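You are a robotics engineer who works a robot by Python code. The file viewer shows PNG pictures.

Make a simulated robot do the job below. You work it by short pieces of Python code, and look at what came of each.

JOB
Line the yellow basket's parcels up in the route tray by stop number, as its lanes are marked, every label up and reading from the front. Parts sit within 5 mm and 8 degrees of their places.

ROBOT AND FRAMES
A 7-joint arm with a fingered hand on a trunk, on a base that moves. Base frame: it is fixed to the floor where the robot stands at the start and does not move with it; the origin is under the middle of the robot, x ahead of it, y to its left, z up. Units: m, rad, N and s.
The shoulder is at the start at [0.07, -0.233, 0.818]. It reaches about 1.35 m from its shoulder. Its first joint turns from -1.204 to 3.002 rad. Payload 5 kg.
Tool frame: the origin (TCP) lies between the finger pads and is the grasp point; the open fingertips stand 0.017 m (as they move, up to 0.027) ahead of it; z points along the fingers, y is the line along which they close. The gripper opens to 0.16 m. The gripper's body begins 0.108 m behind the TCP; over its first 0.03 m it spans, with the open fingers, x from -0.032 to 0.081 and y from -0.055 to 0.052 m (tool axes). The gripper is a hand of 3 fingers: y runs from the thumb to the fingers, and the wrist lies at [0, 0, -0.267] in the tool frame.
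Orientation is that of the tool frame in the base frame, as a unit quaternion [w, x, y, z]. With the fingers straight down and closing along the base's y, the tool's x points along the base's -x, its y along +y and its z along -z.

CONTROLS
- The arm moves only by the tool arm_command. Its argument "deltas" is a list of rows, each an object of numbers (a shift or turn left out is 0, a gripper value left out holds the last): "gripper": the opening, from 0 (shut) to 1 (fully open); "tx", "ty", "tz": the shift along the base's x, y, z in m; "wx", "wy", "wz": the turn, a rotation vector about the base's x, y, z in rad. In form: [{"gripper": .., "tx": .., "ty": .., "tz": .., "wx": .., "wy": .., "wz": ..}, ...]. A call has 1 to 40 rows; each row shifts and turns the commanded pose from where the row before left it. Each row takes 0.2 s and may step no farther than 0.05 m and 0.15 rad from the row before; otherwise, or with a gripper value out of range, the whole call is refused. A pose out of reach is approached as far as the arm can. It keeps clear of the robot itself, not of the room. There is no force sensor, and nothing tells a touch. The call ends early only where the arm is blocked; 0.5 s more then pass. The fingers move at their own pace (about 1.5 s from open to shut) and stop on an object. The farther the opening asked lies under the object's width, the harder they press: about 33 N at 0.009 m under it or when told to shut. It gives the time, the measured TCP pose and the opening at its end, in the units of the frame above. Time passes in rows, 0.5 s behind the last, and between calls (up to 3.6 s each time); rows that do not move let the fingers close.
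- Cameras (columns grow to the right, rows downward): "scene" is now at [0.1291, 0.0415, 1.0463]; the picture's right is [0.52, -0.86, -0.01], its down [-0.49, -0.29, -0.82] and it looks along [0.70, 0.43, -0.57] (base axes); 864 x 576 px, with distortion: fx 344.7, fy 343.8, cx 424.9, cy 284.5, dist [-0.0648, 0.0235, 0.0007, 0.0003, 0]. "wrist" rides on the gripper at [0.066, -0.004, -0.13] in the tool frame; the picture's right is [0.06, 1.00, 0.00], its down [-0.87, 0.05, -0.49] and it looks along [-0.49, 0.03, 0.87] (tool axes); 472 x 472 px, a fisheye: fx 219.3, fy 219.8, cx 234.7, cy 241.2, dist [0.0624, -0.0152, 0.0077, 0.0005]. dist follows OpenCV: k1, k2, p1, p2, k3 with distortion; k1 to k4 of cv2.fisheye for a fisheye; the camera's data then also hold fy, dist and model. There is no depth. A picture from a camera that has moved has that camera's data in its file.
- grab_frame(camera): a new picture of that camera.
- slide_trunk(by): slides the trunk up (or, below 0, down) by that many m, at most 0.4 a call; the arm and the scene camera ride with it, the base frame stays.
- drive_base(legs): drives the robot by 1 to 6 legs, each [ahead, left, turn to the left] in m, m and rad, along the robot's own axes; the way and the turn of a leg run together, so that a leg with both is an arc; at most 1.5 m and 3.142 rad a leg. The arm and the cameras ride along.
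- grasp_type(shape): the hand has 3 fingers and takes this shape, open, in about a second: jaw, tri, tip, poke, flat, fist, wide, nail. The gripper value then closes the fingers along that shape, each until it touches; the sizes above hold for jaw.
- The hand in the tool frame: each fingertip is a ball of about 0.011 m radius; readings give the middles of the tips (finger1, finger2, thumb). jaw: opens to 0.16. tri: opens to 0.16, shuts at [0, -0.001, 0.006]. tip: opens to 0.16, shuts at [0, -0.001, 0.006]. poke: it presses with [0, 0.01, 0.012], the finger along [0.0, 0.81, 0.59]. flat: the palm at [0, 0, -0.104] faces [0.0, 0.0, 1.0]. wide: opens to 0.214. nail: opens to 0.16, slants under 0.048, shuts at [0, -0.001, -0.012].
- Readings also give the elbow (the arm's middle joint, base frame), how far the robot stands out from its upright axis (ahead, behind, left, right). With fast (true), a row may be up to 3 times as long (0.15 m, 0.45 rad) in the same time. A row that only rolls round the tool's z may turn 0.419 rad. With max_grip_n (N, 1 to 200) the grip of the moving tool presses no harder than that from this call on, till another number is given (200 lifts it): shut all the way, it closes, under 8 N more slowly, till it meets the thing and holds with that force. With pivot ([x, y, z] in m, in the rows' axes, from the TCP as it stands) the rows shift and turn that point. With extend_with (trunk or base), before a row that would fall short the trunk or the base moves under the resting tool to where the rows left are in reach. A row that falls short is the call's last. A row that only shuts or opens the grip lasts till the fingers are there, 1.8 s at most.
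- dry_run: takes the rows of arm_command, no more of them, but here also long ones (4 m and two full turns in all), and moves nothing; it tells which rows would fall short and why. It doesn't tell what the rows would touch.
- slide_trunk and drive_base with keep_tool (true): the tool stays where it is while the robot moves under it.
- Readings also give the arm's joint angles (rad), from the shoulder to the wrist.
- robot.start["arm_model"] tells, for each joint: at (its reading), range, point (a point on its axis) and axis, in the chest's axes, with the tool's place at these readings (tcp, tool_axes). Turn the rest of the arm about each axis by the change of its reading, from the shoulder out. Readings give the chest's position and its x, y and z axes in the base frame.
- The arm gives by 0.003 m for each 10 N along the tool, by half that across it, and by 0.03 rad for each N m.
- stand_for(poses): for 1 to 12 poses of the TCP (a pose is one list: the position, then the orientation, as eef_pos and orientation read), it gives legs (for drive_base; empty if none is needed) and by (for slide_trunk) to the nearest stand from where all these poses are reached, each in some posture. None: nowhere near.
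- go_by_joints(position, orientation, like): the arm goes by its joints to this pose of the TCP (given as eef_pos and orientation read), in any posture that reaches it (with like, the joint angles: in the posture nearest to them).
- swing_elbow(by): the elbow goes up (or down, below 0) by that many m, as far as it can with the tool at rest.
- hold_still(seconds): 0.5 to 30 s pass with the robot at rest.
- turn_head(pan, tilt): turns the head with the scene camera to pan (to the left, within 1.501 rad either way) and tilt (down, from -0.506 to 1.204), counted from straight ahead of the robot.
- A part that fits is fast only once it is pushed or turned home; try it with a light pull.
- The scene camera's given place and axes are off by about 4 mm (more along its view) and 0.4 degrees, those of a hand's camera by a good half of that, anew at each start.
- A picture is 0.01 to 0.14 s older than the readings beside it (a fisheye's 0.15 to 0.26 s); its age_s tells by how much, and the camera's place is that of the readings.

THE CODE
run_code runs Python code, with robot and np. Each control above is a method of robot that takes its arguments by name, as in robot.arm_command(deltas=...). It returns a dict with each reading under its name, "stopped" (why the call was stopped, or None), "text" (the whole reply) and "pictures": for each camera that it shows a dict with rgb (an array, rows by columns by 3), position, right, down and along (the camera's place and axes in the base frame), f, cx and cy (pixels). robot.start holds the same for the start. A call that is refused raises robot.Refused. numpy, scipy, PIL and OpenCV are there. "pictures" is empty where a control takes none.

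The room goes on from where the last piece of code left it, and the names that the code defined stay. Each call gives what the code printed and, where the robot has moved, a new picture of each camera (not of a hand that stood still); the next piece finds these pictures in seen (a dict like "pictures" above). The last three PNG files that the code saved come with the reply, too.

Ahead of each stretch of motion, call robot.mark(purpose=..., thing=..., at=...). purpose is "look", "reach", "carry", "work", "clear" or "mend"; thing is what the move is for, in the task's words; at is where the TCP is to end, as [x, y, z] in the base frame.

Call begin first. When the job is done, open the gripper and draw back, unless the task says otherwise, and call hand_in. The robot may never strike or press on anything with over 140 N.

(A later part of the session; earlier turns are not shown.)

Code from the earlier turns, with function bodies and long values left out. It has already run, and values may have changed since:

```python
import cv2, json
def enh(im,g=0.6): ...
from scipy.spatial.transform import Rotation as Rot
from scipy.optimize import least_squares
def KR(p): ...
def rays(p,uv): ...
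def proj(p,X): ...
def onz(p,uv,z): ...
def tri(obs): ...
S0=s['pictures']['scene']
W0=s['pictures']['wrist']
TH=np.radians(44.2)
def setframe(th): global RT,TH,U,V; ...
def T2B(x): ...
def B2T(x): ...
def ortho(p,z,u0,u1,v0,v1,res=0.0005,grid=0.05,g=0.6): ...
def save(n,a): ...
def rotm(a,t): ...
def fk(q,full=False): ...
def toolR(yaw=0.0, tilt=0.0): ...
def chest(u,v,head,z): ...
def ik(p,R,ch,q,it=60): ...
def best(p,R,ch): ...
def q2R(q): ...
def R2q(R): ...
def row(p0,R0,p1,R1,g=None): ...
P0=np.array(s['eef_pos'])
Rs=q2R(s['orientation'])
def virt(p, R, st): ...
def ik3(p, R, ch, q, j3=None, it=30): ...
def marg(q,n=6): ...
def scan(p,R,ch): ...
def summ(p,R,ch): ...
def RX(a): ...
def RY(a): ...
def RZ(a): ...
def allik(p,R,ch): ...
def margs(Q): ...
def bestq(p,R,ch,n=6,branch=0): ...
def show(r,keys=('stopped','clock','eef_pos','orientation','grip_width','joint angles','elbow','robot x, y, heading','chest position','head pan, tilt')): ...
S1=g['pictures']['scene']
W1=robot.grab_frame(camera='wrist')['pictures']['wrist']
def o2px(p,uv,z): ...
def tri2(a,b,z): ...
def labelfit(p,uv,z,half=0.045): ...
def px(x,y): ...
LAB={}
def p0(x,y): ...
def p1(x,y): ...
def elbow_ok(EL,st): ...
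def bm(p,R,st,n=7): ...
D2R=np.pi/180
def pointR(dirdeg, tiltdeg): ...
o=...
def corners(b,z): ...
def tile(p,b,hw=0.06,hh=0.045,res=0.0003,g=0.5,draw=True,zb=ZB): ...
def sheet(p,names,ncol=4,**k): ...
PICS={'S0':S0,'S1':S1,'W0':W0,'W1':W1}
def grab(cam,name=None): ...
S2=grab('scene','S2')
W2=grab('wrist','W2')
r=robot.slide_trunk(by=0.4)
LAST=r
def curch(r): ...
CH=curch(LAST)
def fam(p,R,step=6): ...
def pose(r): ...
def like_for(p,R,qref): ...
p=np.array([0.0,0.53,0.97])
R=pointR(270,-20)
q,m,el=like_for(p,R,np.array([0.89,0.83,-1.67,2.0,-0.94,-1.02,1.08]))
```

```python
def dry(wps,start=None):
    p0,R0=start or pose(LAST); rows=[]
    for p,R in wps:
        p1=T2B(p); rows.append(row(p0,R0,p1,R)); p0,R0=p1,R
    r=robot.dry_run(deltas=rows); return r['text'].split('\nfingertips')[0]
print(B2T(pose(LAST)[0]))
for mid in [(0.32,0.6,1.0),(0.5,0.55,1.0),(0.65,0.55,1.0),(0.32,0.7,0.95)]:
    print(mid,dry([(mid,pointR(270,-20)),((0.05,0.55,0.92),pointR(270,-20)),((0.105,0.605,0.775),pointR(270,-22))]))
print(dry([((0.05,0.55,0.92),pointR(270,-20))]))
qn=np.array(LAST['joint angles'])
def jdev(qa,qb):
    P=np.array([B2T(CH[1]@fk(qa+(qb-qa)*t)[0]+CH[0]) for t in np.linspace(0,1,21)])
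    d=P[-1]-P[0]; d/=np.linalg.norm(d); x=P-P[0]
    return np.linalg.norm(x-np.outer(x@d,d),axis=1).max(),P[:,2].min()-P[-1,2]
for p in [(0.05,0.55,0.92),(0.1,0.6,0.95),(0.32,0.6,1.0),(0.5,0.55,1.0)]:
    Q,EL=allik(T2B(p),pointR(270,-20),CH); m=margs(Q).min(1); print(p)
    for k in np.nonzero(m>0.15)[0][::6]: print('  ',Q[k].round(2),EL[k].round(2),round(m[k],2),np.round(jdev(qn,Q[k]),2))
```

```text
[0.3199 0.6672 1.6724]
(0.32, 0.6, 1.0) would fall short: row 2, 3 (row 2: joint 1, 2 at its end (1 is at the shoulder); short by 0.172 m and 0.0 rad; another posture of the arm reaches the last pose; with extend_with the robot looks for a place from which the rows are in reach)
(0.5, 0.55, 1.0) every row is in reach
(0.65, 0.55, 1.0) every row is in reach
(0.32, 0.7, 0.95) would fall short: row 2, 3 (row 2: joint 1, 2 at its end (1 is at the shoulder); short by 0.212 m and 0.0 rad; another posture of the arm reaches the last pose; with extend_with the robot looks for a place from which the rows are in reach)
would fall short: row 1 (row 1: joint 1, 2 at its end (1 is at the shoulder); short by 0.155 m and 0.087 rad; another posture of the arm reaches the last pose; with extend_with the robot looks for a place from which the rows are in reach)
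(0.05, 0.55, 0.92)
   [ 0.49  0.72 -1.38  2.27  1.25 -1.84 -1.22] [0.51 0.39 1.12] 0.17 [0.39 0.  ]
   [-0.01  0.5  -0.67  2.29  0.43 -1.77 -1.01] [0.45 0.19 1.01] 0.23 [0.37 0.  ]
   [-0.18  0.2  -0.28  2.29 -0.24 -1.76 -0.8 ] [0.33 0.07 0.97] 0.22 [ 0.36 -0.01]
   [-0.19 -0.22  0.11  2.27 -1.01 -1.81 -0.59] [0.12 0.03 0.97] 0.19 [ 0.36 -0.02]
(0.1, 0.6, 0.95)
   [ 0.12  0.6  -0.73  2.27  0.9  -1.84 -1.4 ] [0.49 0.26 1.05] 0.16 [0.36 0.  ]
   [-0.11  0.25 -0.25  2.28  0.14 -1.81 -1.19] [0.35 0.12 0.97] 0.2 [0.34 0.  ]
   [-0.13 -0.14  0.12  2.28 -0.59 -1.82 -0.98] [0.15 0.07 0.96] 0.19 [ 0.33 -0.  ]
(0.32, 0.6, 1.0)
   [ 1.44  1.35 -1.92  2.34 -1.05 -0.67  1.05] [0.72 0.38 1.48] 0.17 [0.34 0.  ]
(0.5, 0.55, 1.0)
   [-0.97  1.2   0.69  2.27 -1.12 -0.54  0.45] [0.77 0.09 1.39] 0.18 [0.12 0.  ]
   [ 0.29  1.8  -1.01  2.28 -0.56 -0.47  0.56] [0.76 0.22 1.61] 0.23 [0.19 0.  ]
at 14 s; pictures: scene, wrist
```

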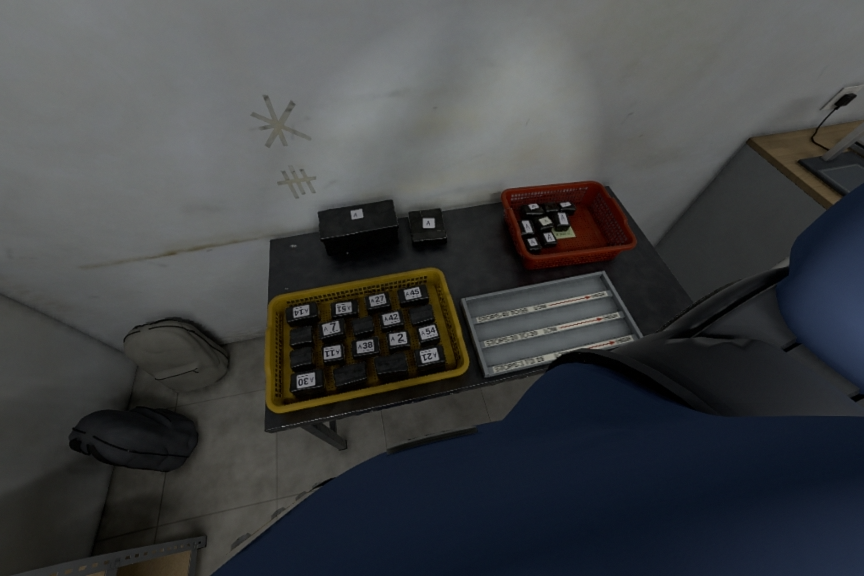

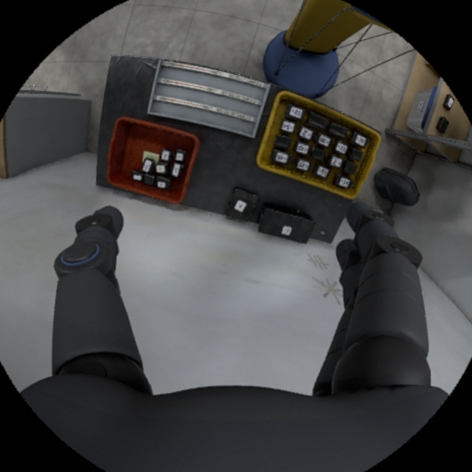

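```python
from scipy.spatial.transform import Slerp
CMD={'p':B2T(pose(LAST)[0]),'R':pose(LAST)[1],'g':1.0}
def mkrows(wps,vmax=0.046,wmax=0.135,blend=0.03,ease=True):
    # wps: list of (p_table,R,grip_width or None[,step]); corners are rounded, speed eases at the ends
    P=[CMD['p']];Rs_=[CMD['R']];G=[CMD['g']];VM=[]
    for w in wps:
        P.append(np.array(w[0],float));Rs_.append(w[1]);G.append(G[-1] if w[2] is None else w[2]/0.16);VM.append(w[3] if len(w)>3 else vmax)
    dur=[max(np.linalg.norm(P[i+1]-P[i])/VM[i],np.linalg.norm(Rot.from_matrix(Rs_[i+1]@Rs_[i].T).as_rotvec())/wmax,0.5) for i in range(len(wps))]
    T=np.r_[0,np.cumsum(dur)]; sl=Slerp(T,Rot.from_matrix(np.array(Rs_)))
    if ease:
        n=int(np.ceil(T[-1]+1.0)); v=np.ones(n); v[0]=0.55; v[-1]=0.45
        ts=np.cumsum(v)/v.sum()*T[-1]
    else:
        n=int(np.ceil(T[-1])); ts=np.arange(1,n+1)/n*T[-1]
    ts=np.minimum(ts,T[-1]); P=np.array(P)
    rows=[];p0,R0=CMD['p'],CMD['R'];path=[]
    for t in ts:
        p1=np.array([np.interp(t,T,P[:,k]) for k in range(3)]);R1=sl([t]).as_matrix()[0];g=float(np.clip(np.interp(t,T,G),0,1))
        rows.append(row(T2B(p0),R0,T2B(p1),R1,g)); path.append((p1,R1,g)); p0,R0=p1,R1
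    return rows,path
def go(wps,check=True,only=False,**k):
    global LAST,CH
    kw={a:k.pop(a) for a in ('max_grip_n',) if a in k}
    rows,path=mkrows(wps,**k)
    if check:
        assert len(rows)<=40,len(rows)
        t=robot.dry_run(deltas=rows)['text'].split('\nfingertips')[0]
        if only: return t
        if 'every row' not in t: raise RuntimeError(t)
    r=robot.arm_command(deltas=rows,**kw); LAST=r; CH=curch(r)
    CMD.update(p=path[-1][0],R=path[-1][1],g=path[-1][2])
    pm,Rm=pose(r); e=B2T(pm)-CMD['p']; er=B2T(Rot.from_matrix(Rm@CMD['R'].T).as_rotvec())
    print('t',r['clock'],'rows',len(rows),'at',B2T(pm).round(4),'err mm',(e*1000).round(1),'deg',(er/D2R).round(1),'grip',r['grip_width'],'q',np.round(r['joint angles'],2),'elbow',B2T(r['elbow']).round(2),'STOP %s'%r['stopped'] if r['stopped'] else '')
    if r['stopped']: print(r['text'])
    return r
RD={}
def snap(name):
    p=grab('wrist',name); RD[name]=LAST; return p
w=[((0.52,0.52,0.96),pointR(270,-18),0.085)]
print(go(w+[((0.05,0.55,0.92),pointR(270,-20),None),((0.105,0.605,0.775),pointR(270,-22),None)],only=True))
robot.mark(purpose='reach',thing='label-down parcel at the right of the yellow basket',at=T2B([0.105,0.605,0.775]).round(3).tolist())
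r=go(w); print(r['fingertips'])
W4=snap('W4'); S4=grab('scene','S4')
save('a.png',ortho(W4,0.772,0.2,0.8,0.35,0.7,res=0.0004,g=0.9))
save('b.png',cv2.resize(enh(W4['rgb'],0.7),None,fx=3,fy=3,interpolation=cv2.INTER_CUBIC))
```

```text
every row is in reach
t 18.7 rows 18 at [0.5204 0.5174 0.963 ] err mm [ 0.4 -2.6  3. ] deg [ 0.1  0.3 -0.2] grip 0.0841 q [ 0.19  1.81 -1.05  2.26 -0.44 -0.46  0.5 ] elbow [0.76 0.22 1.62] 
[[0.0157, 0.0531, 0.0057], [-0.015, 0.0526, 0.0065], [0.0003, -0.0539, 0.0054]]
at 19 s; pictures: scene, wrist, a.png, b.png
```

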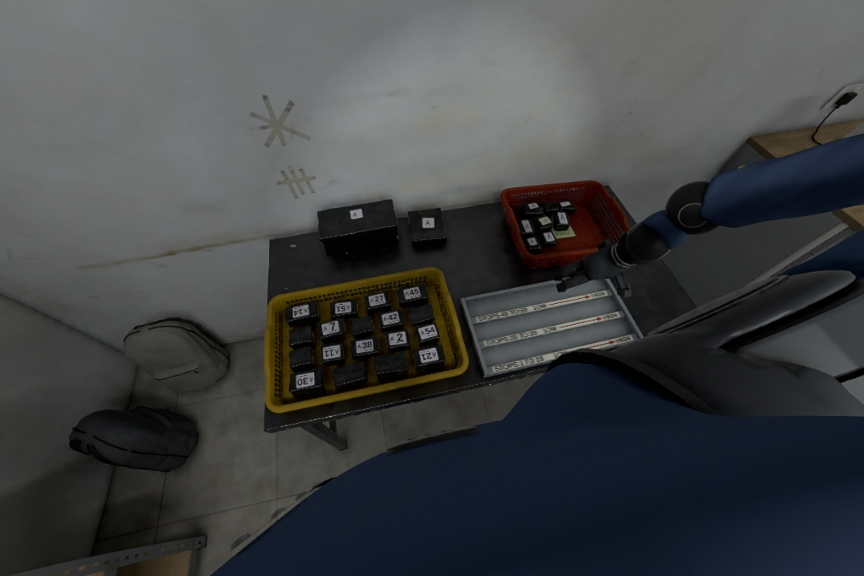

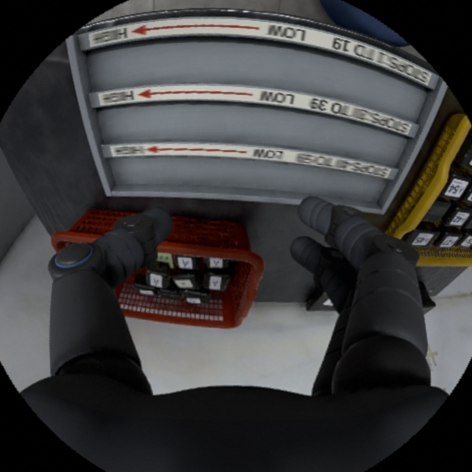

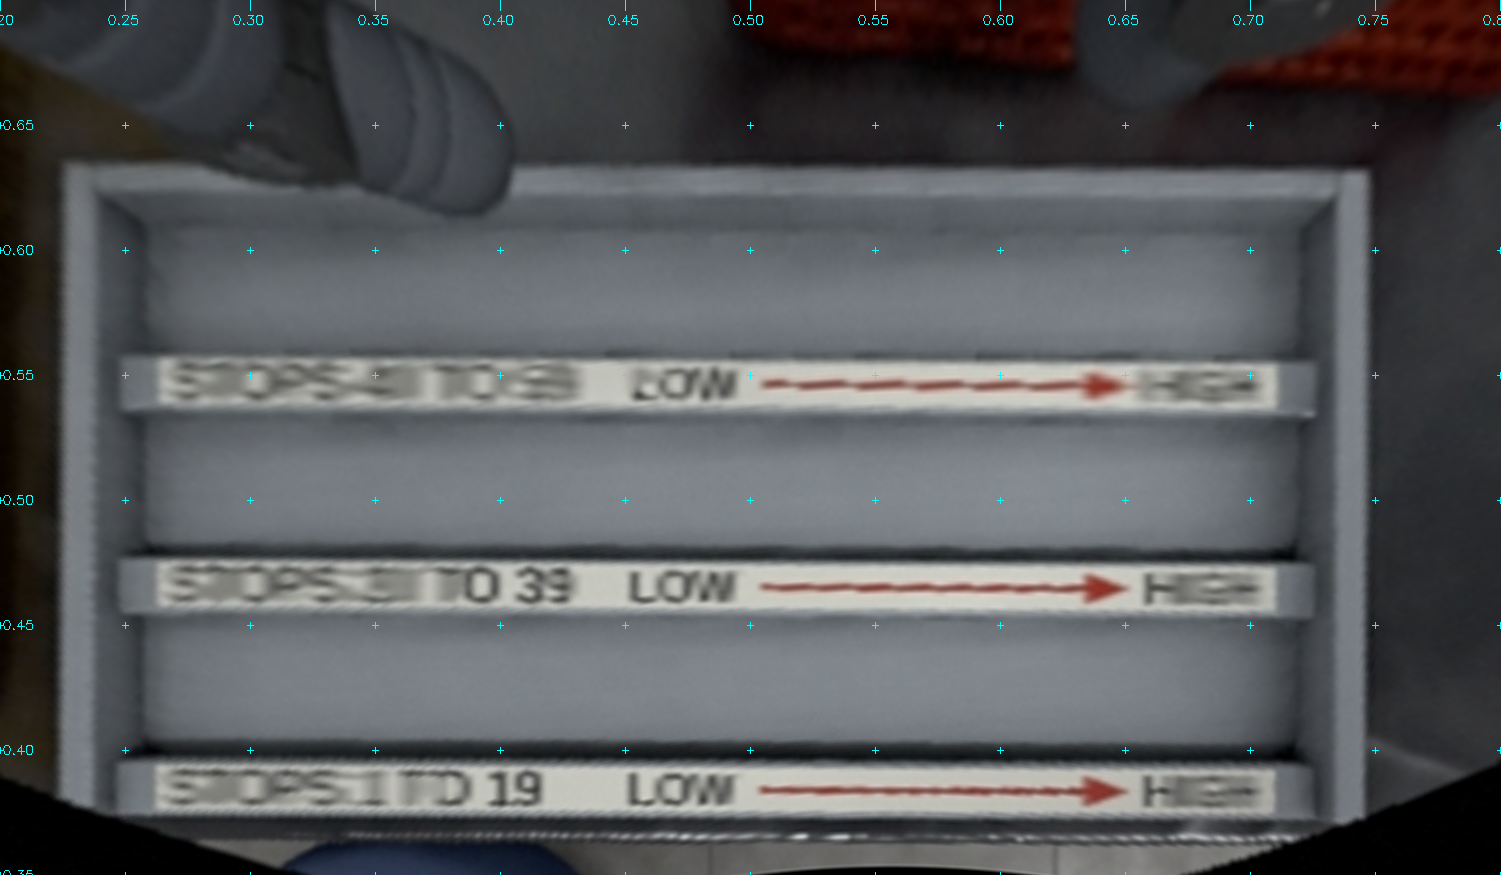

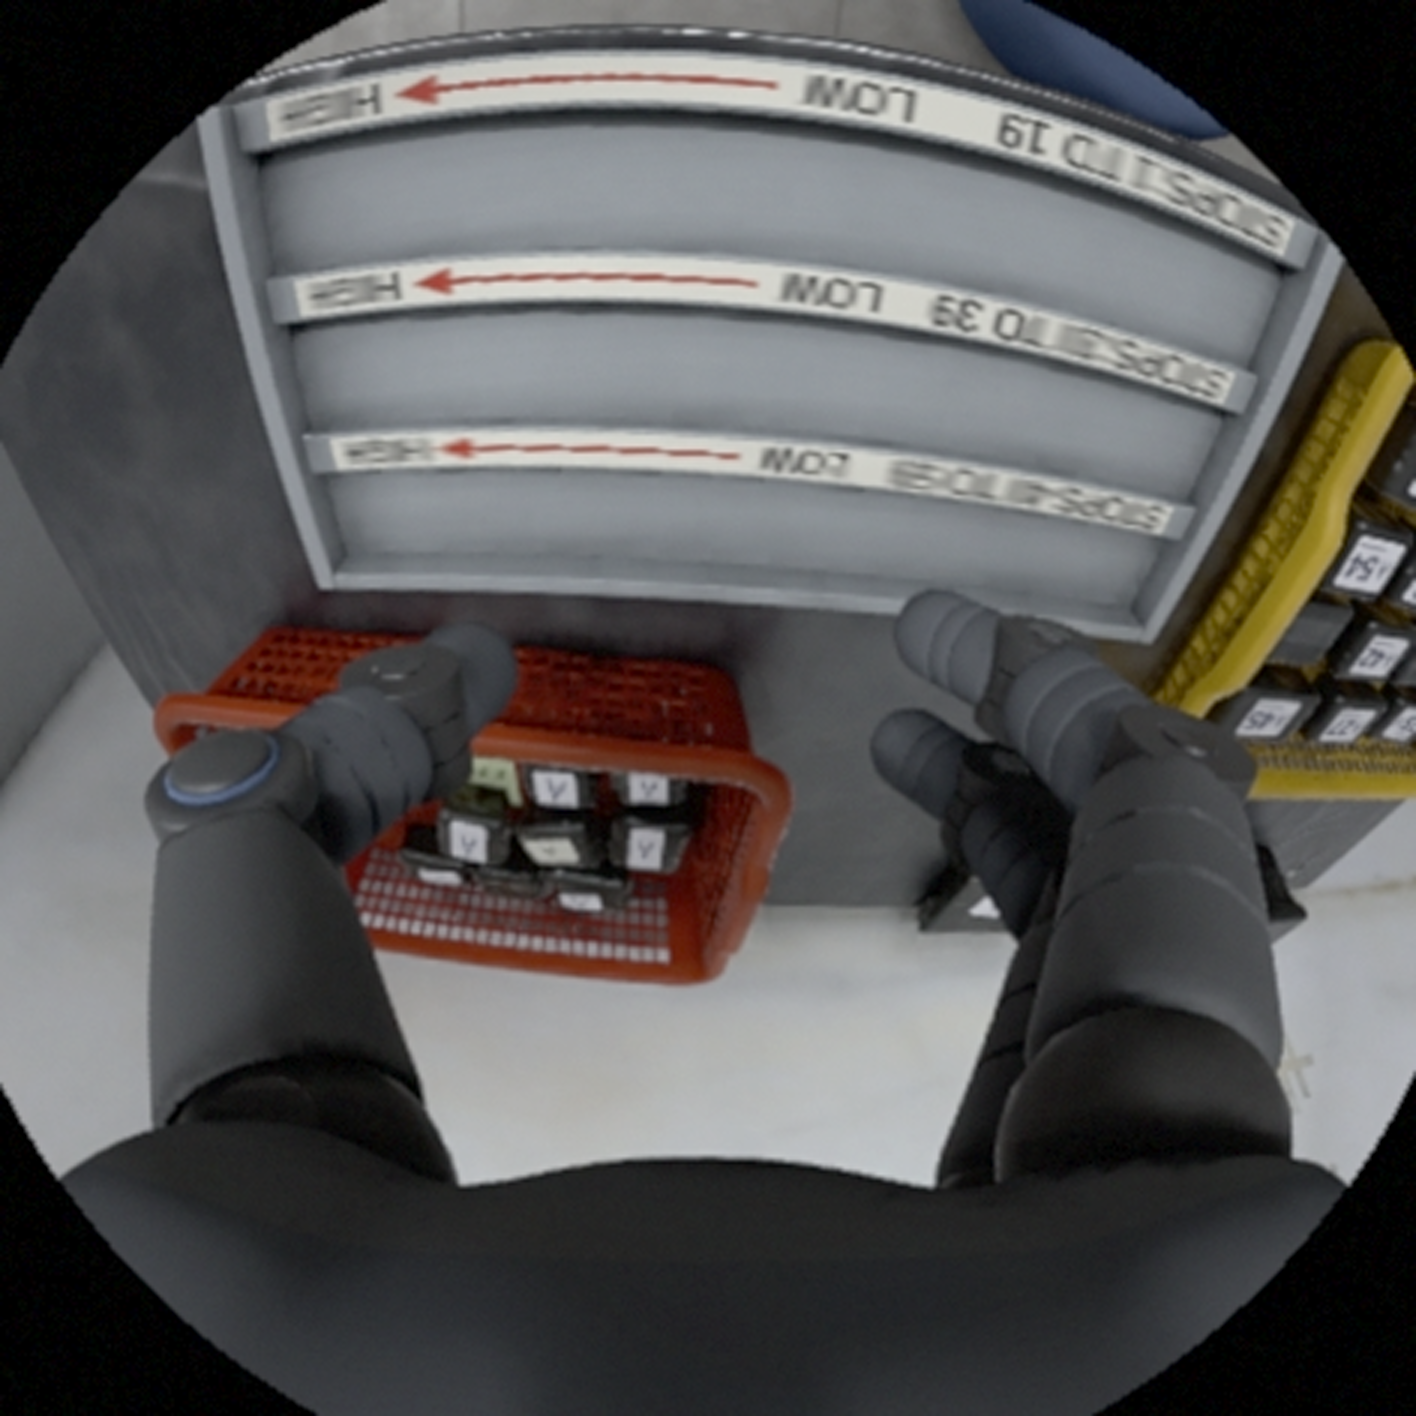

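```python
g=robot.grab_frame(camera='wrist'); print({k:v for k,v in g.items() if k not in('pictures',)})
print({k:v for k,v in W4.items() if k!='rgb'}); print({k:v for k,v in LAST['pictures']['wrist'].items() if k!='rgb'})
pm,Rm=pose(LAST); Wl=LAST['pictures']['wrist']
CAMT=(Wl['position']-pm)@Rm; CAMR=KR(Wl)[1]@Rm; print(CAMT,CAMR)
def toolcam(p): 
    q=dict(p); q['position']=CAMT; q['right'],q['down'],q['along']=CAMR; return q
WT=toolcam(W4)
print('tips px x3',(proj(WT,LAST['fingertips'])+0.5)*3-0.5)
def onx(uv,x):
    d=rays(WT,(np.array(uv)+0.5)/3-0.5)[0]; return CAMT+d*(x-CAMT[0])/d[0]
print('f1 distal',onx((1045,635),0.026),'mid',onx((1190,742),0.028))
print('thumb distal',onx((400,668),0.012),'mid',onx((220,765),0.016))
def planeview(p,x,res=0.0002):
    ys=np.arange(-0.12,0.12,res); zs=np.arange(-0.11,0.035,res); yy,zz=np.meshgrid(ys,zs)
    m=proj(toolcam(p),np.c_[np.full(yy.size,x),yy.ravel(),zz.ravel()]).astype(np.float32).reshape(len(zs),len(ys),2)
    o=np.ascontiguousarray(cv2.remap(enh(p['rgb'],0.55),m[...,0],m[...,1],cv2.INTER_CUBIC))
    for y in np.arange(-0.11,0.115,0.01):
        for z in np.arange(-0.1,0.035,0.01):
            cv2.drawMarker(o,(int(round((y+0.12)/res)),int(round((z+0.11)/res))),(0,255,255) if abs(z)>1e-6 and abs(y)>1e-6 else (255,0,0),0,5,1)
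    return o
o1=planeview(W4,0.0); o2=planeview(W4,0.015)
o=np.hstack([o1[:,:600],o2[:,600:]])
for t in (LAST['fingertips'][0],LAST['fingertips'][2]): cv2.circle(o,(int((t[1]+0.12)/0.0002),int((t[2]+0.11)/0.0002)),55,(255,255,0),1)
save('a.png',o)
```

```text
{'stopped': None, 'text': 'taken', 'taken': ''}
{'position': array([ 0.6619, -0.0869,  1.0651]), 'right': array([-0.7375,  0.6751, -0.0161]), 'down': array([0.4466, 0.5056, 0.7383]), 'along': array([ 0.5066,  0.5373, -0.6743]), 'f': 219.3, 'cx': 234.7, 'cy': 241.2, 'fy': 219.8, 'dist': array([ 0.0624, -0.0152,  0.0077,  0.0005]), 'model': 'fisheye', 'age_s': 0.231}
Traceback (most recent call last):
  File "code18", line 2, in <module>
    print({k:v for k,v in W4.items() if k!='rgb'}); print({k:v for k,v in LAST['pictures']['wrist'].items() if k!='rgb'})
                                                                          ~~~~~~~~~~~~~~~~^^^^^^^^^
KeyError: 'wrist'
at 19 s; pictures: none, as the robot has not moved
```

```python
print(LAST['text'])
CAMT=(W0['position']-P0)@Rs; CAMR=KR(W0)[1]@Rs; print(CAMT,CAMR)
pm,Rm=pose(LAST); print((W4['position']-pm)@Rm,KR(W4)[1]@Rm)
print('seen pos',seen['wrist']['position'])
def toolcam(p): 
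    q=dict(p); q['position']=CAMT; q['right'],q['down'],q['along']=CAMR; return q
def toolpose(p):
    R=KR(p)[1].T@CAMR; return B2T(p['position']-R@CAMT),R
print(toolpose(W4)[0],toolpose(seen['wrist'])[0],CMD['p'])
WT=toolcam(W4)
print('tips px x3',(proj(WT,LAST['fingertips'])+0.5)*3-0.5)
def onx(uv,x):
    d=rays(WT,(np.array(uv)+0.5)/3-0.5)[0]; return CAMT+d*(x-CAMT[0])/d[0]
print('f1 distal',onx((1045,635),0.026),'mid',onx((1190,742),0.028))
print('thumb distal',onx((400,668),0.012),'mid',onx((220,765),0.016))
def planeview(p,x,res=0.0002):
    ys=np.arange(-0.12,0.12,res); zs=np.arange(-0.11,0.035,res); yy,zz=np.meshgrid(ys,zs)
    m=proj(toolcam(p),np.c_[np.full(yy.size,x),yy.ravel(),zz.ravel()]).astype(np.float32).reshape(len(zs),len(ys),2)
    o=np.ascontiguousarray(cv2.remap(enh(p['rgb'],0.55),m[...,0],m[...,1],cv2.INTER_CUBIC))
    for y in np.arange(-0.11,0.115,0.01):
        for z in np.arange(-0.1,0.035,0.01):
            cv2.drawMarker(o,(int(round((y+0.12)/res)),int(round((z+0.11)/res))),(0,255,255) if abs(z)>1e-6 and abs(y)>1e-6 else (255,0,0),0,5,1)
    return o
o1=planeview(W4,0.0); o2=planeview(W4,0.015)
o=np.hstack([o1[:,:600],o2[:,600:]])
for t in (LAST['fingertips'][0],LAST['fingertips'][2]): cv2.circle(o,(int((t[1]+0.12)/0.0002),int((t[2]+0.11)/0.0002)),55,(255,255,0),1)
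save('a.png',o)
```

```text
clock: 18.7
eef_pos: [0.7337, -0.0124, 0.963]
orientation: [0.145, -0.37, 0.916, 0.061]
grip_width: 0.0841
shape: jaw
fingertips: [[0.0157, 0.0531, 0.0057], [-0.015, 0.0526, 0.0065], [0.0003, -0.0539, 0.0054]]
joint angles: [0.187, 1.813, -1.049, 2.265, -0.436, -0.464, 0.501]
elbow: [0.6867, -0.3873, 1.6214]
joints allow a turn about the tool's z of: [2.443, -3.491]
trunk travel left (down, up): [-0.908, 0.032]
robot x, y, heading: [0.0007, -0.001, 0.98]
stands out: [0.445, 0.28, 0.28, 0.884]
chest position: [0.0086, -0.0044, 1.5159]
chest axes: [[0.5631, 0.8264, -0.0014], [-0.8264, 0.5631, 0.0062], [0.006, -0.0023, 1.0]]
head pan, tilt: [-0.421, 1.0]
[ 0.0663 -0.0048 -0.128 ] [[ 0.0618  0.9981  0.0011]
 [-0.8693  0.0544 -0.4912]
 [-0.4904  0.0294  0.871 ]]
[ 0.0666 -0.0032 -0.1292] [[ 0.0644  0.9979  0.0006]
 [-0.8684  0.0563 -0.4927]
 [-0.4917  0.0312  0.8702]]
seen pos [ 0.6619 -0.0869  1.0651]
[0.5185 0.5168 0.9642] [0.5185 0.5168 0.9642] [0.52 0.52 0.96]
tips px x3 [[947.0222 642.5257]
 [916.2419 755.7186]
 [476.5358 677.6527]]
f1 distal [ 0.026   0.0667 -0.0119] mid [ 0.028   0.0695 -0.0573]
thumb distal [ 0.012  -0.0624 -0.0154] mid [ 0.016  -0.0741 -0.0589]
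at 19 s; pictures: a.png
```

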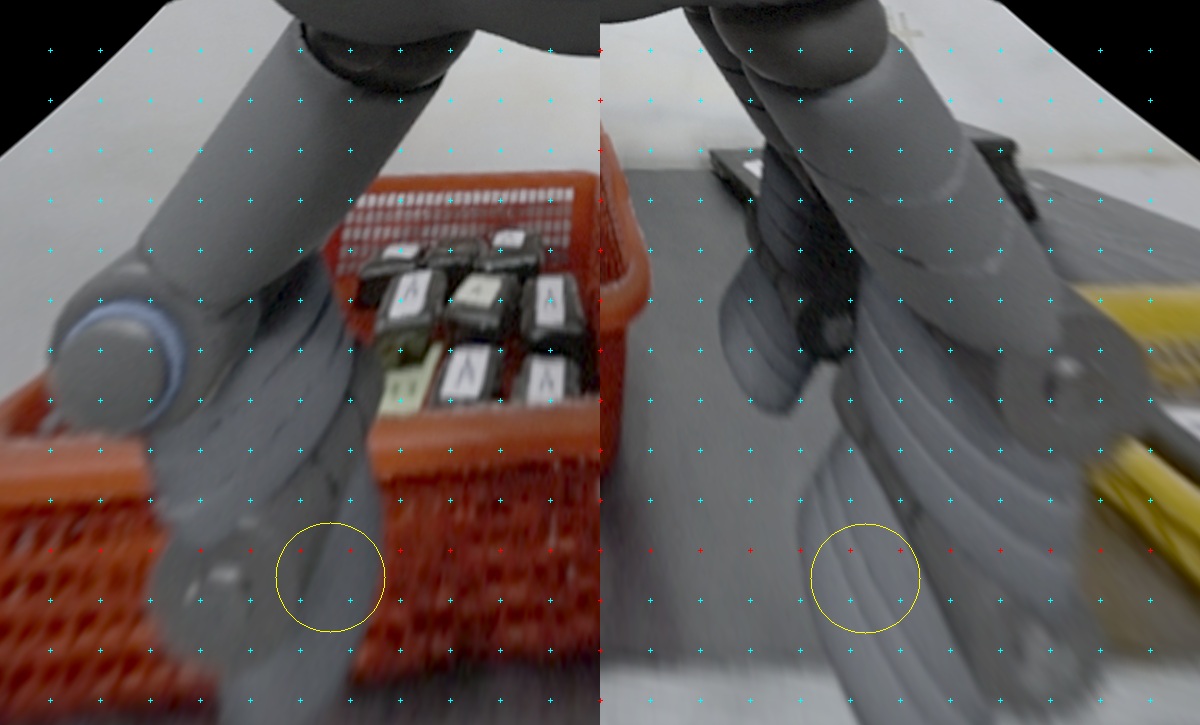

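```python
WT=toolcam(W0)
print('open: f1 distal',onx((1135,650),0.026),'mid',onx((1210,750),0.028)); print('thumb distal',onx((280,670),0.012),'mid',onx((235,770),0.016))
def sync():
    pm,Rm=pose(LAST); CMD['p']=B2T(pm); CMD['R']=Rm
sync()
w1=[((0.27,0.55,0.92),pointR(270,-12),0.075)]; w2=[((0.0,0.56,0.90),pointR(270,-10),0.062)]
print(go(w1+w2,only=True))
r=go(w1); print(r['fingertips']); W5=snap('W5'); S5=grab('scene','S5')
r=go(w2); print(r['fingertips']); W6=snap('W6'); S6=grab('scene','S6')
print(toolpose(W5)[0],toolpose(W6)[0])
save('a.png',ortho(W6,0.788,-0.33,0.2,0.39,0.76,res=0.00035,g=0.7))
save('b.png',cv2.resize(enh(W6['rgb'],0.7),None,fx=3,fy=3,interpolation=cv2.INTER_CUBIC))
save('c.png',cv2.resize(enh(W5['rgb'],0.7),None,fx=3,fy=3,interpolation=cv2.INTER_CUBIC))
```

```text
open: f1 distal [ 0.026   0.0881 -0.0146] mid [ 0.028   0.0721 -0.0594]
thumb distal [ 0.012  -0.0894 -0.0184] mid [ 0.016  -0.0706 -0.0598]
every row is in reach
t 20.6 rows 7 at [0.2677 0.5529 0.9204] err mm [-2.3  2.9  0.4] deg [ 0.1 -0.1  0.1] grip 0.0757 q [ 0.52  1.15 -0.97  2.29 -1.42 -0.74  1.14] elbow [0.67 0.36 1.31] 
[[0.0148, 0.0478, 0.006], [-0.0145, 0.0472, 0.0061], [0.0013, -0.05, 0.0051]]
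t 23.2 rows 7 at [-0.0019  0.5606  0.9014] err mm [-1.9  0.6  1.4] deg [ 0.  -0.4  0.1] grip 0.0619 q [ 1.32  0.55 -1.92  2.13 -1.31 -0.61  1.77] elbow [0.38 0.64 1.38] 
[[0.0147, 0.0412, 0.0056], [-0.0145, 0.0413, 0.0061], [-0.0002, -0.0426, 0.0054]]
[0.2669 0.5522 0.9218] [-0.0047  0.5605  0.901 ]
at 23 s; pictures: scene, wrist, a.png, b.png, c.png
```

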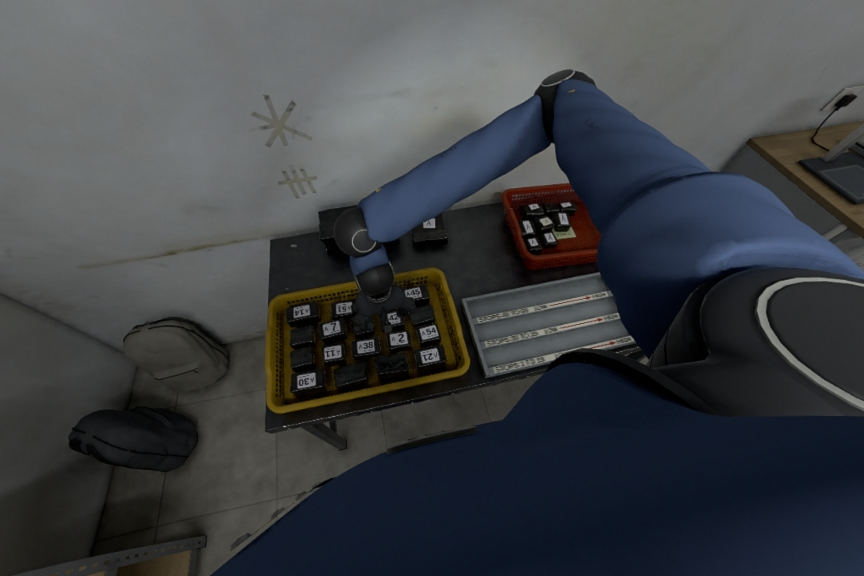

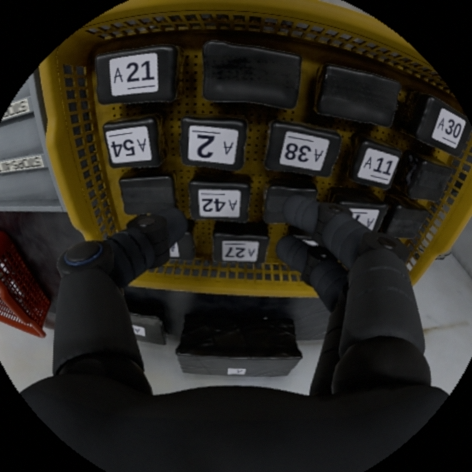

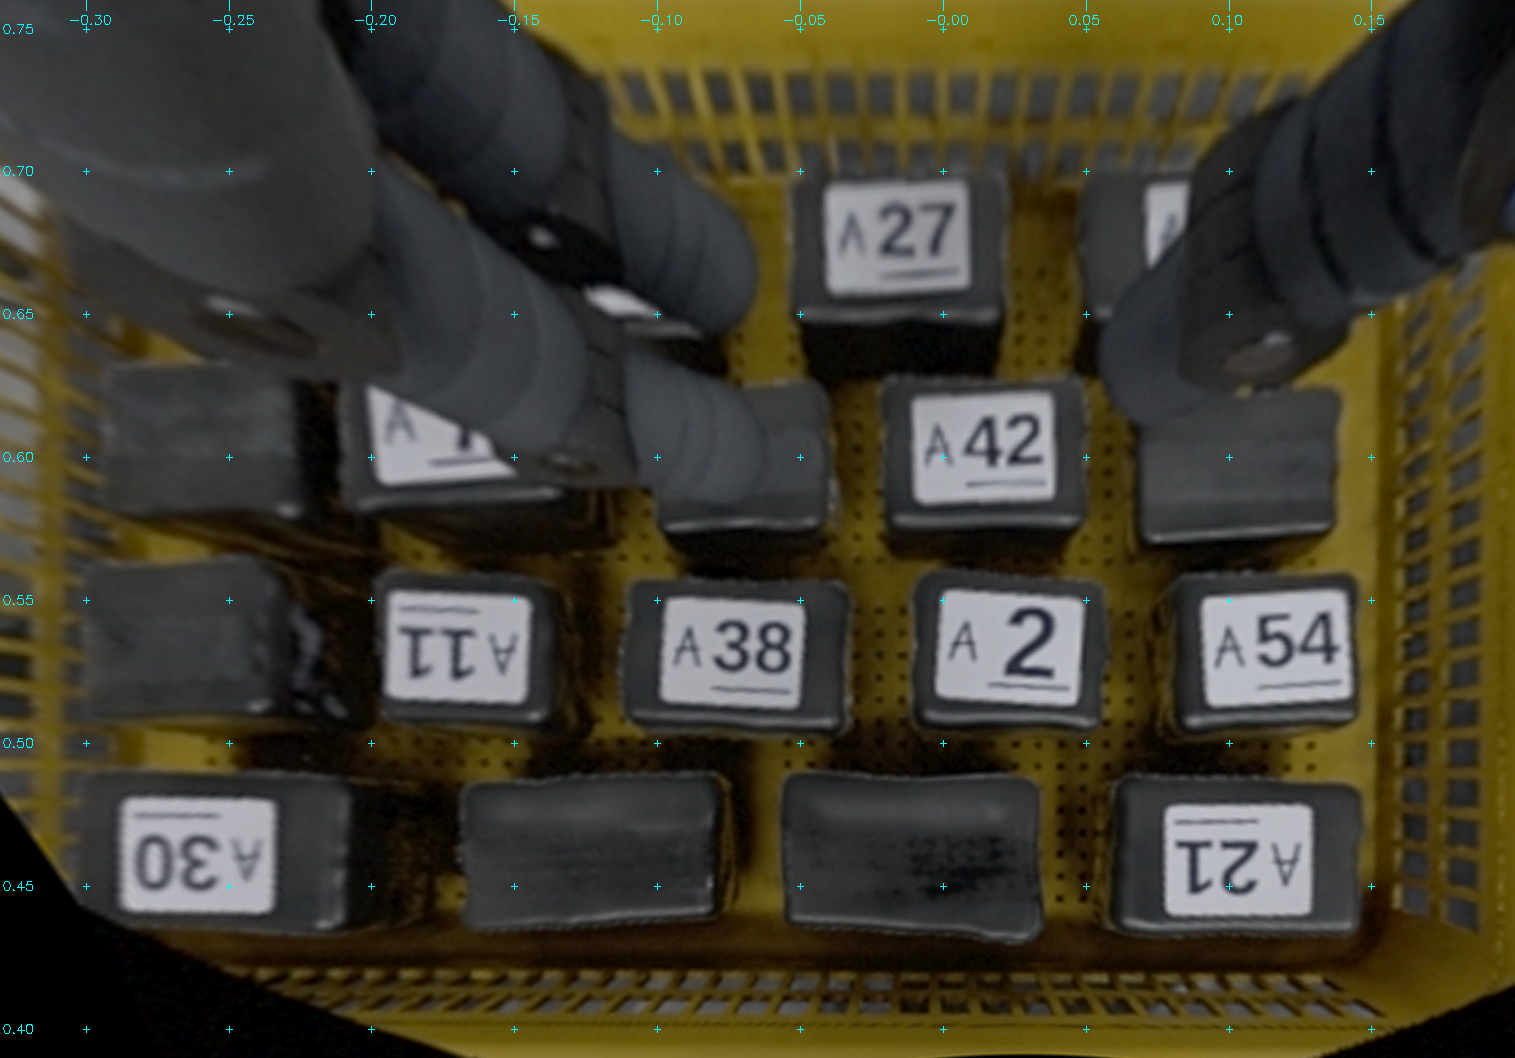

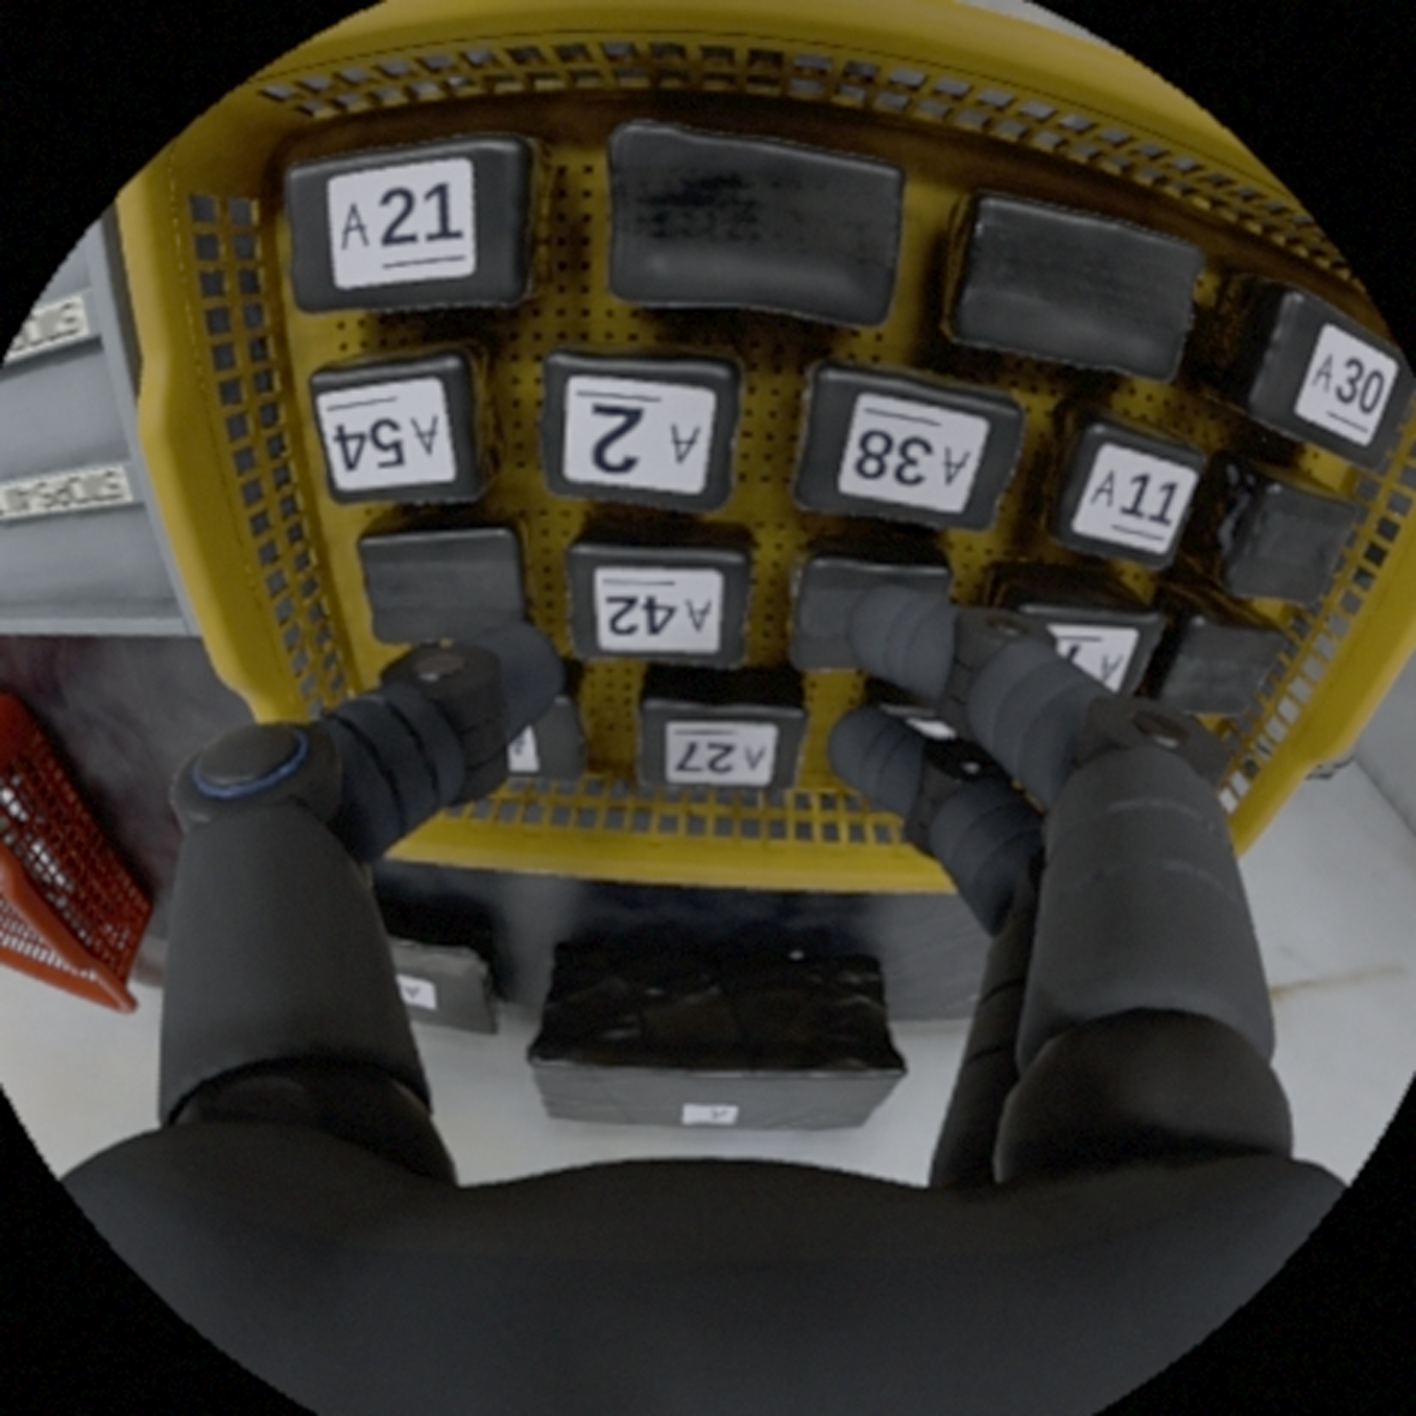

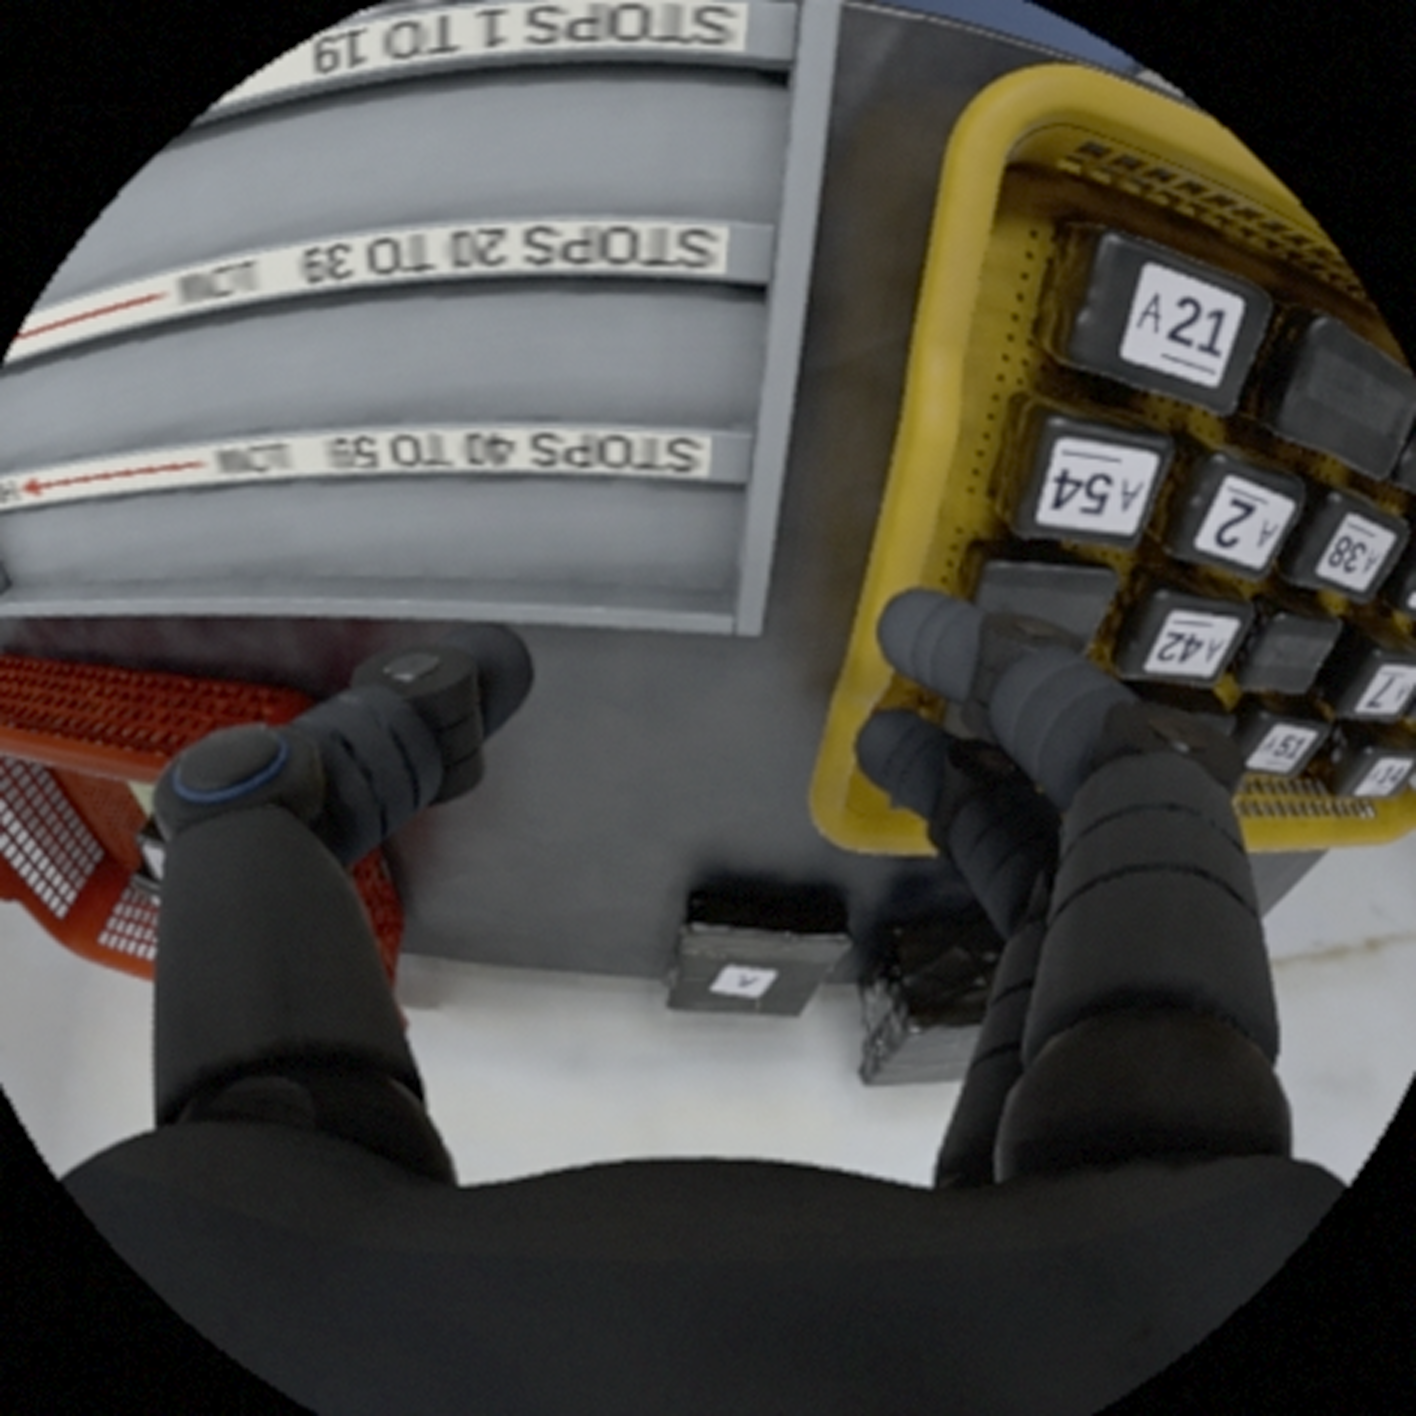

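```python
def patch(p,X,hw,hh,res=0.0005):
    o=ortho(p,X[2],X[0]-hw,X[0]+hw-1e-7,X[1]-hh+1e-7,X[1]+hh,res=res,grid=0,g=1.0).astype(np.float32)
    return o.mean(2)
def match(pref,p,X,hw,hh,sr=0.012,res=0.0005,blur=1.5):
    a=cv2.GaussianBlur(patch(pref,X,hw,hh,res),(0,0),blur); b=cv2.GaussianBlur(patch(p,X,hw+sr,hh+sr,res),(0,0),blur)
    c=cv2.matchTemplate(b,a,cv2.TM_CCOEFF_NORMED); j,i=np.unravel_index(np.argmax(c),c.shape)
    if i in(0,c.shape[1]-1) or j in(0,c.shape[0]-1): return None,0
    di=0.5*(c[j,i-1]-c[j,i+1])/(c[j,i-1]-2*c[j,i]+c[j,i+1]); dj=0.5*(c[j-1,i]-c[j+1,i])/(c[j-1,i]-2*c[j,i]+c[j+1,i])
    Y=np.array(X)+[(i+di)*res-sr,-((j+dj)*res-sr),0]
    return proj(p,T2B(Y))[0],c[j,i]
LM={('lab',n):(LAB[n].copy(),0.028,0.022,'S1') for n in LAB}
for i,v in enumerate((0.386,0.467,0.548)):
    for nm,u,hw in (('L',0.275,0.02),('LOW',0.474,0.035),('arrow',0.645,0.025),('R',0.70,0.018)):
        LM[(nm,i)]=(np.array([u,v,0.772]),hw,0.014,'S1' if i==0 and nm in 'LR' else 'W4')
OBS=[]
for k,(X,hw,hh,ref) in LM.items():
    line=str(k)
    for nm in ('S0','S1','S2','S3','W2','W4','W5','W6'):
        p=PICS[nm]; uv0=proj(p,T2B(X))[0]; H_,W_=p['rgb'].shape[:2]
        if not(12<uv0[0]<W_-12 and 10<uv0[1]<H_-10): continue
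        if nm[0]=='W' and np.hypot(*(uv0-[235,241]))>245: continue
        if nm==ref: uv,c=uv0,1
        else: uv,c=match(PICS[ref],p,X,hw,hh)
        if c>0.85: OBS.append((nm,k,uv)); line+=' %s %.2f'%(nm,c)
    print(line)
def corr(p,m,d=np.zeros(6)):
    # m: mount error in camera axes (shift, turn); d: pose error of this picture in camera axes
    R=KR(p)[1]; q=dict(p); e=m+d
    q['position']=p['position']+e[:3]@R
    q['right'],q['down'],q['along']=Rot.from_rotvec(e[3:]).as_matrix().T@R
    return q
def bundle(OBS,LM0,extra=None):
    names=sorted({o[0] for o in OBS}); ks=[k for k in LM0 if sum(o[1]==k for o in OBS)>=2]
    by={n:[(ks.index(k),uv) for nm,k,uv in OBS if nm==n and k in ks] for n in names}
    x0=np.r_[np.zeros(12+6*len(names)),np.concatenate([LM0[k] for k in ks])]
    def f(x):
        mS,mW=x[:6],x[6:12]; D=x[12:12+6*len(names)].reshape(-1,6); X=T2B(x[12+6*len(names):].reshape(-1,3)); r=[]
        for i,n in enumerate(names):
            if not by[n]: continue
            q=corr(PICS[n],mS if n[0]=='S' else mW,D[i]); idx=[a for a,_ in by[n]]
            e=(proj(q,X[idx])-np.array([b for _,b in by[n]])).ravel()/0.25
            r.append(e/(1+(e/3)**2)**0.25)
        r+=[mS/[0.003,0.003,0.005,0.005,0.005,0.005],mW/[0.002,0.002,0.003,0.003,0.003,0.003],(D/[0.0007,0.0007,0.0007,0.0015,0.0015,0.0015]).ravel()]
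        if extra: r.append(extra(mW))
        return np.concatenate(r)
    o=least_squares(f,x0,x_scale=0.001); x=o.x
    sd=np.sqrt(np.diag(np.linalg.inv(o.jac.T@o.jac)))
    D=dict(zip(names,x[12:12+6*len(names)].reshape(-1,6)))
    print('rms',np.sqrt(np.mean(o.fun**2)).round(2),'mS',(x[:6]*1000).round(1),'+-',(sd[:6]*1000).round(1),'\nmW',(x[6:12]*1000).round(1),'+-',(sd[6:12]*1000).round(1),'lm sd',(sd[-3:]*1000).round(1))
    return x[:6],x[6:12],D,dict(zip(ks,x[12+6*len(names):].reshape(-1,3)))
mS,mW,DD,LX=bundle(OBS,{k:v[0] for k,v in LM.items()})
for n in DD: print(n,(DD[n]*1000).round(1))
for k in LX: print(k,LX[k])
```

```text
('lab', 14) S0 0.97 S1 1.00 S2 0.98 S3 0.97 W2 0.87
('lab', 51) S0 0.94 S1 1.00 S2 0.97 S3 0.96 W2 0.87 W5 0.95
('lab', 27) S0 0.96 S1 1.00 S2 0.98 S3 0.97 W2 0.94 W4 0.90 W6 0.97
('lab', 45) S0 0.95 S1 1.00 S2 0.97 S3 0.96 W2 0.95 W4 0.92
('lab', 7) S0 0.98 S1 1.00 S2 0.99 S3 0.97 W2 0.93
('lab', 42) S0 0.97 S1 1.00 S2 0.99 S3 0.97 W2 0.94 W4 0.93 W5 0.98 W6 0.98
('lab', 11) S0 0.98 S1 1.00 S2 0.99 S3 0.97 W2 0.93 W6 0.99
('lab', 38) S0 0.98 S1 1.00 S2 0.99 S3 0.96 W2 0.92 W5 0.97 W6 0.98
('lab', 2) S0 0.98 S1 1.00 S2 0.99 S3 0.97 W2 0.96 W5 0.98 W6 0.98
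('lab', 54) S0 0.98 S1 1.00 S2 0.99 S3 0.97 W2 0.95 W4 0.95 W5 0.99 W6 0.98
('lab', 30) S0 0.99 S1 1.00 S2 0.99 S3 0.97 W2 0.90 W6 0.98
('lab', 21) S0 0.98 S1 1.00 S2 0.99 S3 0.97 W2 0.94 W5 0.98 W6 0.98
('L', 0) S0 0.96 S1 1.00 S2 0.93
('LOW', 0) S1 0.87 S2 0.87 W2 0.93 W4 1.00
('arrow', 0) S1 0.88 S2 0.87 S3 0.91 W2 0.94 W4 1.00
('R', 0) S0 0.96 S1 1.00 S2 0.98 S3 0.93 W4 0.92
('L', 1) S3 0.86 W2 0.95 W4 1.00 W5 0.95
('LOW', 1) S1 0.86 S3 0.88 W2 0.94 W4 1.00 W5 0.97
('arrow', 1) S0 0.86 S1 0.89 S2 0.87 S3 0.89 W2 0.91 W4 1.00
('R', 1) S0 0.95 S1 0.95 S2 0.95 S3 0.94 W2 0.94 W4 1.00
('L', 2) S0 0.87 S1 0.93 S2 0.89 S3 0.91 W2 0.93 W4 1.00 W5 0.92 W6 0.94
('LOW', 2) S0 0.89 S1 0.92 S2 0.91 S3 0.91 W2 0.88 W4 1.00 W5 0.94
('arrow', 2) S0 0.88 S1 0.95 S2 0.93 S3 0.95 W2 0.86 W4 1.00
('R', 2) S0 0.93 S1 0.95 S2 0.96 S3 0.95 W2 0.86 W4 1.00
rms 0.4 mS [ 1.  -1.6 -1.6 -2.4  2.9  3.6] +- [1.8 1.5 2.1 1.9 1.5 1.6] 
mW [-0.3 -0.3  1.1 -0.6 -1.2  1. ] +- [1.6 1.4 1.8 1.8 1.5 1.6] lm sd [2.  1.9 1.8]
S0 [ 0.  -0.2 -0.3 -0.  -0.3  0.6]
S1 [-0.  -0.2  0.1  0.4  0.2 -0.2]
S2 [ 0.   0.3 -0.  -0.5  0.   0.2]
S3 [ 0.1  0.   0.2 -0.   0.3 -0.2]
W2 [ 0.7  0.7 -0.3  0.3 -0.9  0.3]
W4 [-0.1 -0.7  0.7  0.4 -1.4  0.2]
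W5 [-0.  -0.1 -0.2 -0.6  2.   0.2]
W6 [-0.6  0.1 -0.1 -0.3 -0.1 -0.4]
('lab', 14) [-0.2479  0.6837  0.7969]
('lab', 51) [-0.1215  0.6751  0.7825]
('lab', 27) [-0.0149  0.6757  0.79  ]
('lab', 45) [0.0954 0.6737 0.792 ]
('lab', 7) [-0.1623  0.6052  0.8005]
('lab', 42) [0.0151 0.6037 0.7882]
('lab', 11) [-0.1676  0.5341  0.7889]
('lab', 38) [-0.073   0.5327  0.7865]
('lab', 2) [0.0237 0.5328 0.7924]
('lab', 54) [0.1129 0.5316 0.7963]
('lab', 30) [-0.2419  0.4627  0.8028]
('lab', 21) [0.0991 0.4605 0.7984]
('L', 0) [0.2761 0.3834 0.7739]
('LOW', 0) [0.4754 0.387  0.7744]
('arrow', 0) [0.644  0.3867 0.7734]
('R', 0) [0.7009 0.3816 0.7732]
('L', 1) [0.2797 0.4676 0.7744]
('LOW', 1) [0.4757 0.4671 0.7745]
('arrow', 1) [0.6441 0.467  0.7732]
('R', 1) [0.6991 0.4668 0.7732]
('L', 2) [0.2796 0.5474 0.7741]
('LOW', 2) [0.4758 0.5472 0.7739]
('arrow', 2) [0.6444 0.547  0.7733]
('R', 2) [0.6995 0.5471 0.773 ]
at 23 s; pictures: none, as the robot has not moved
```

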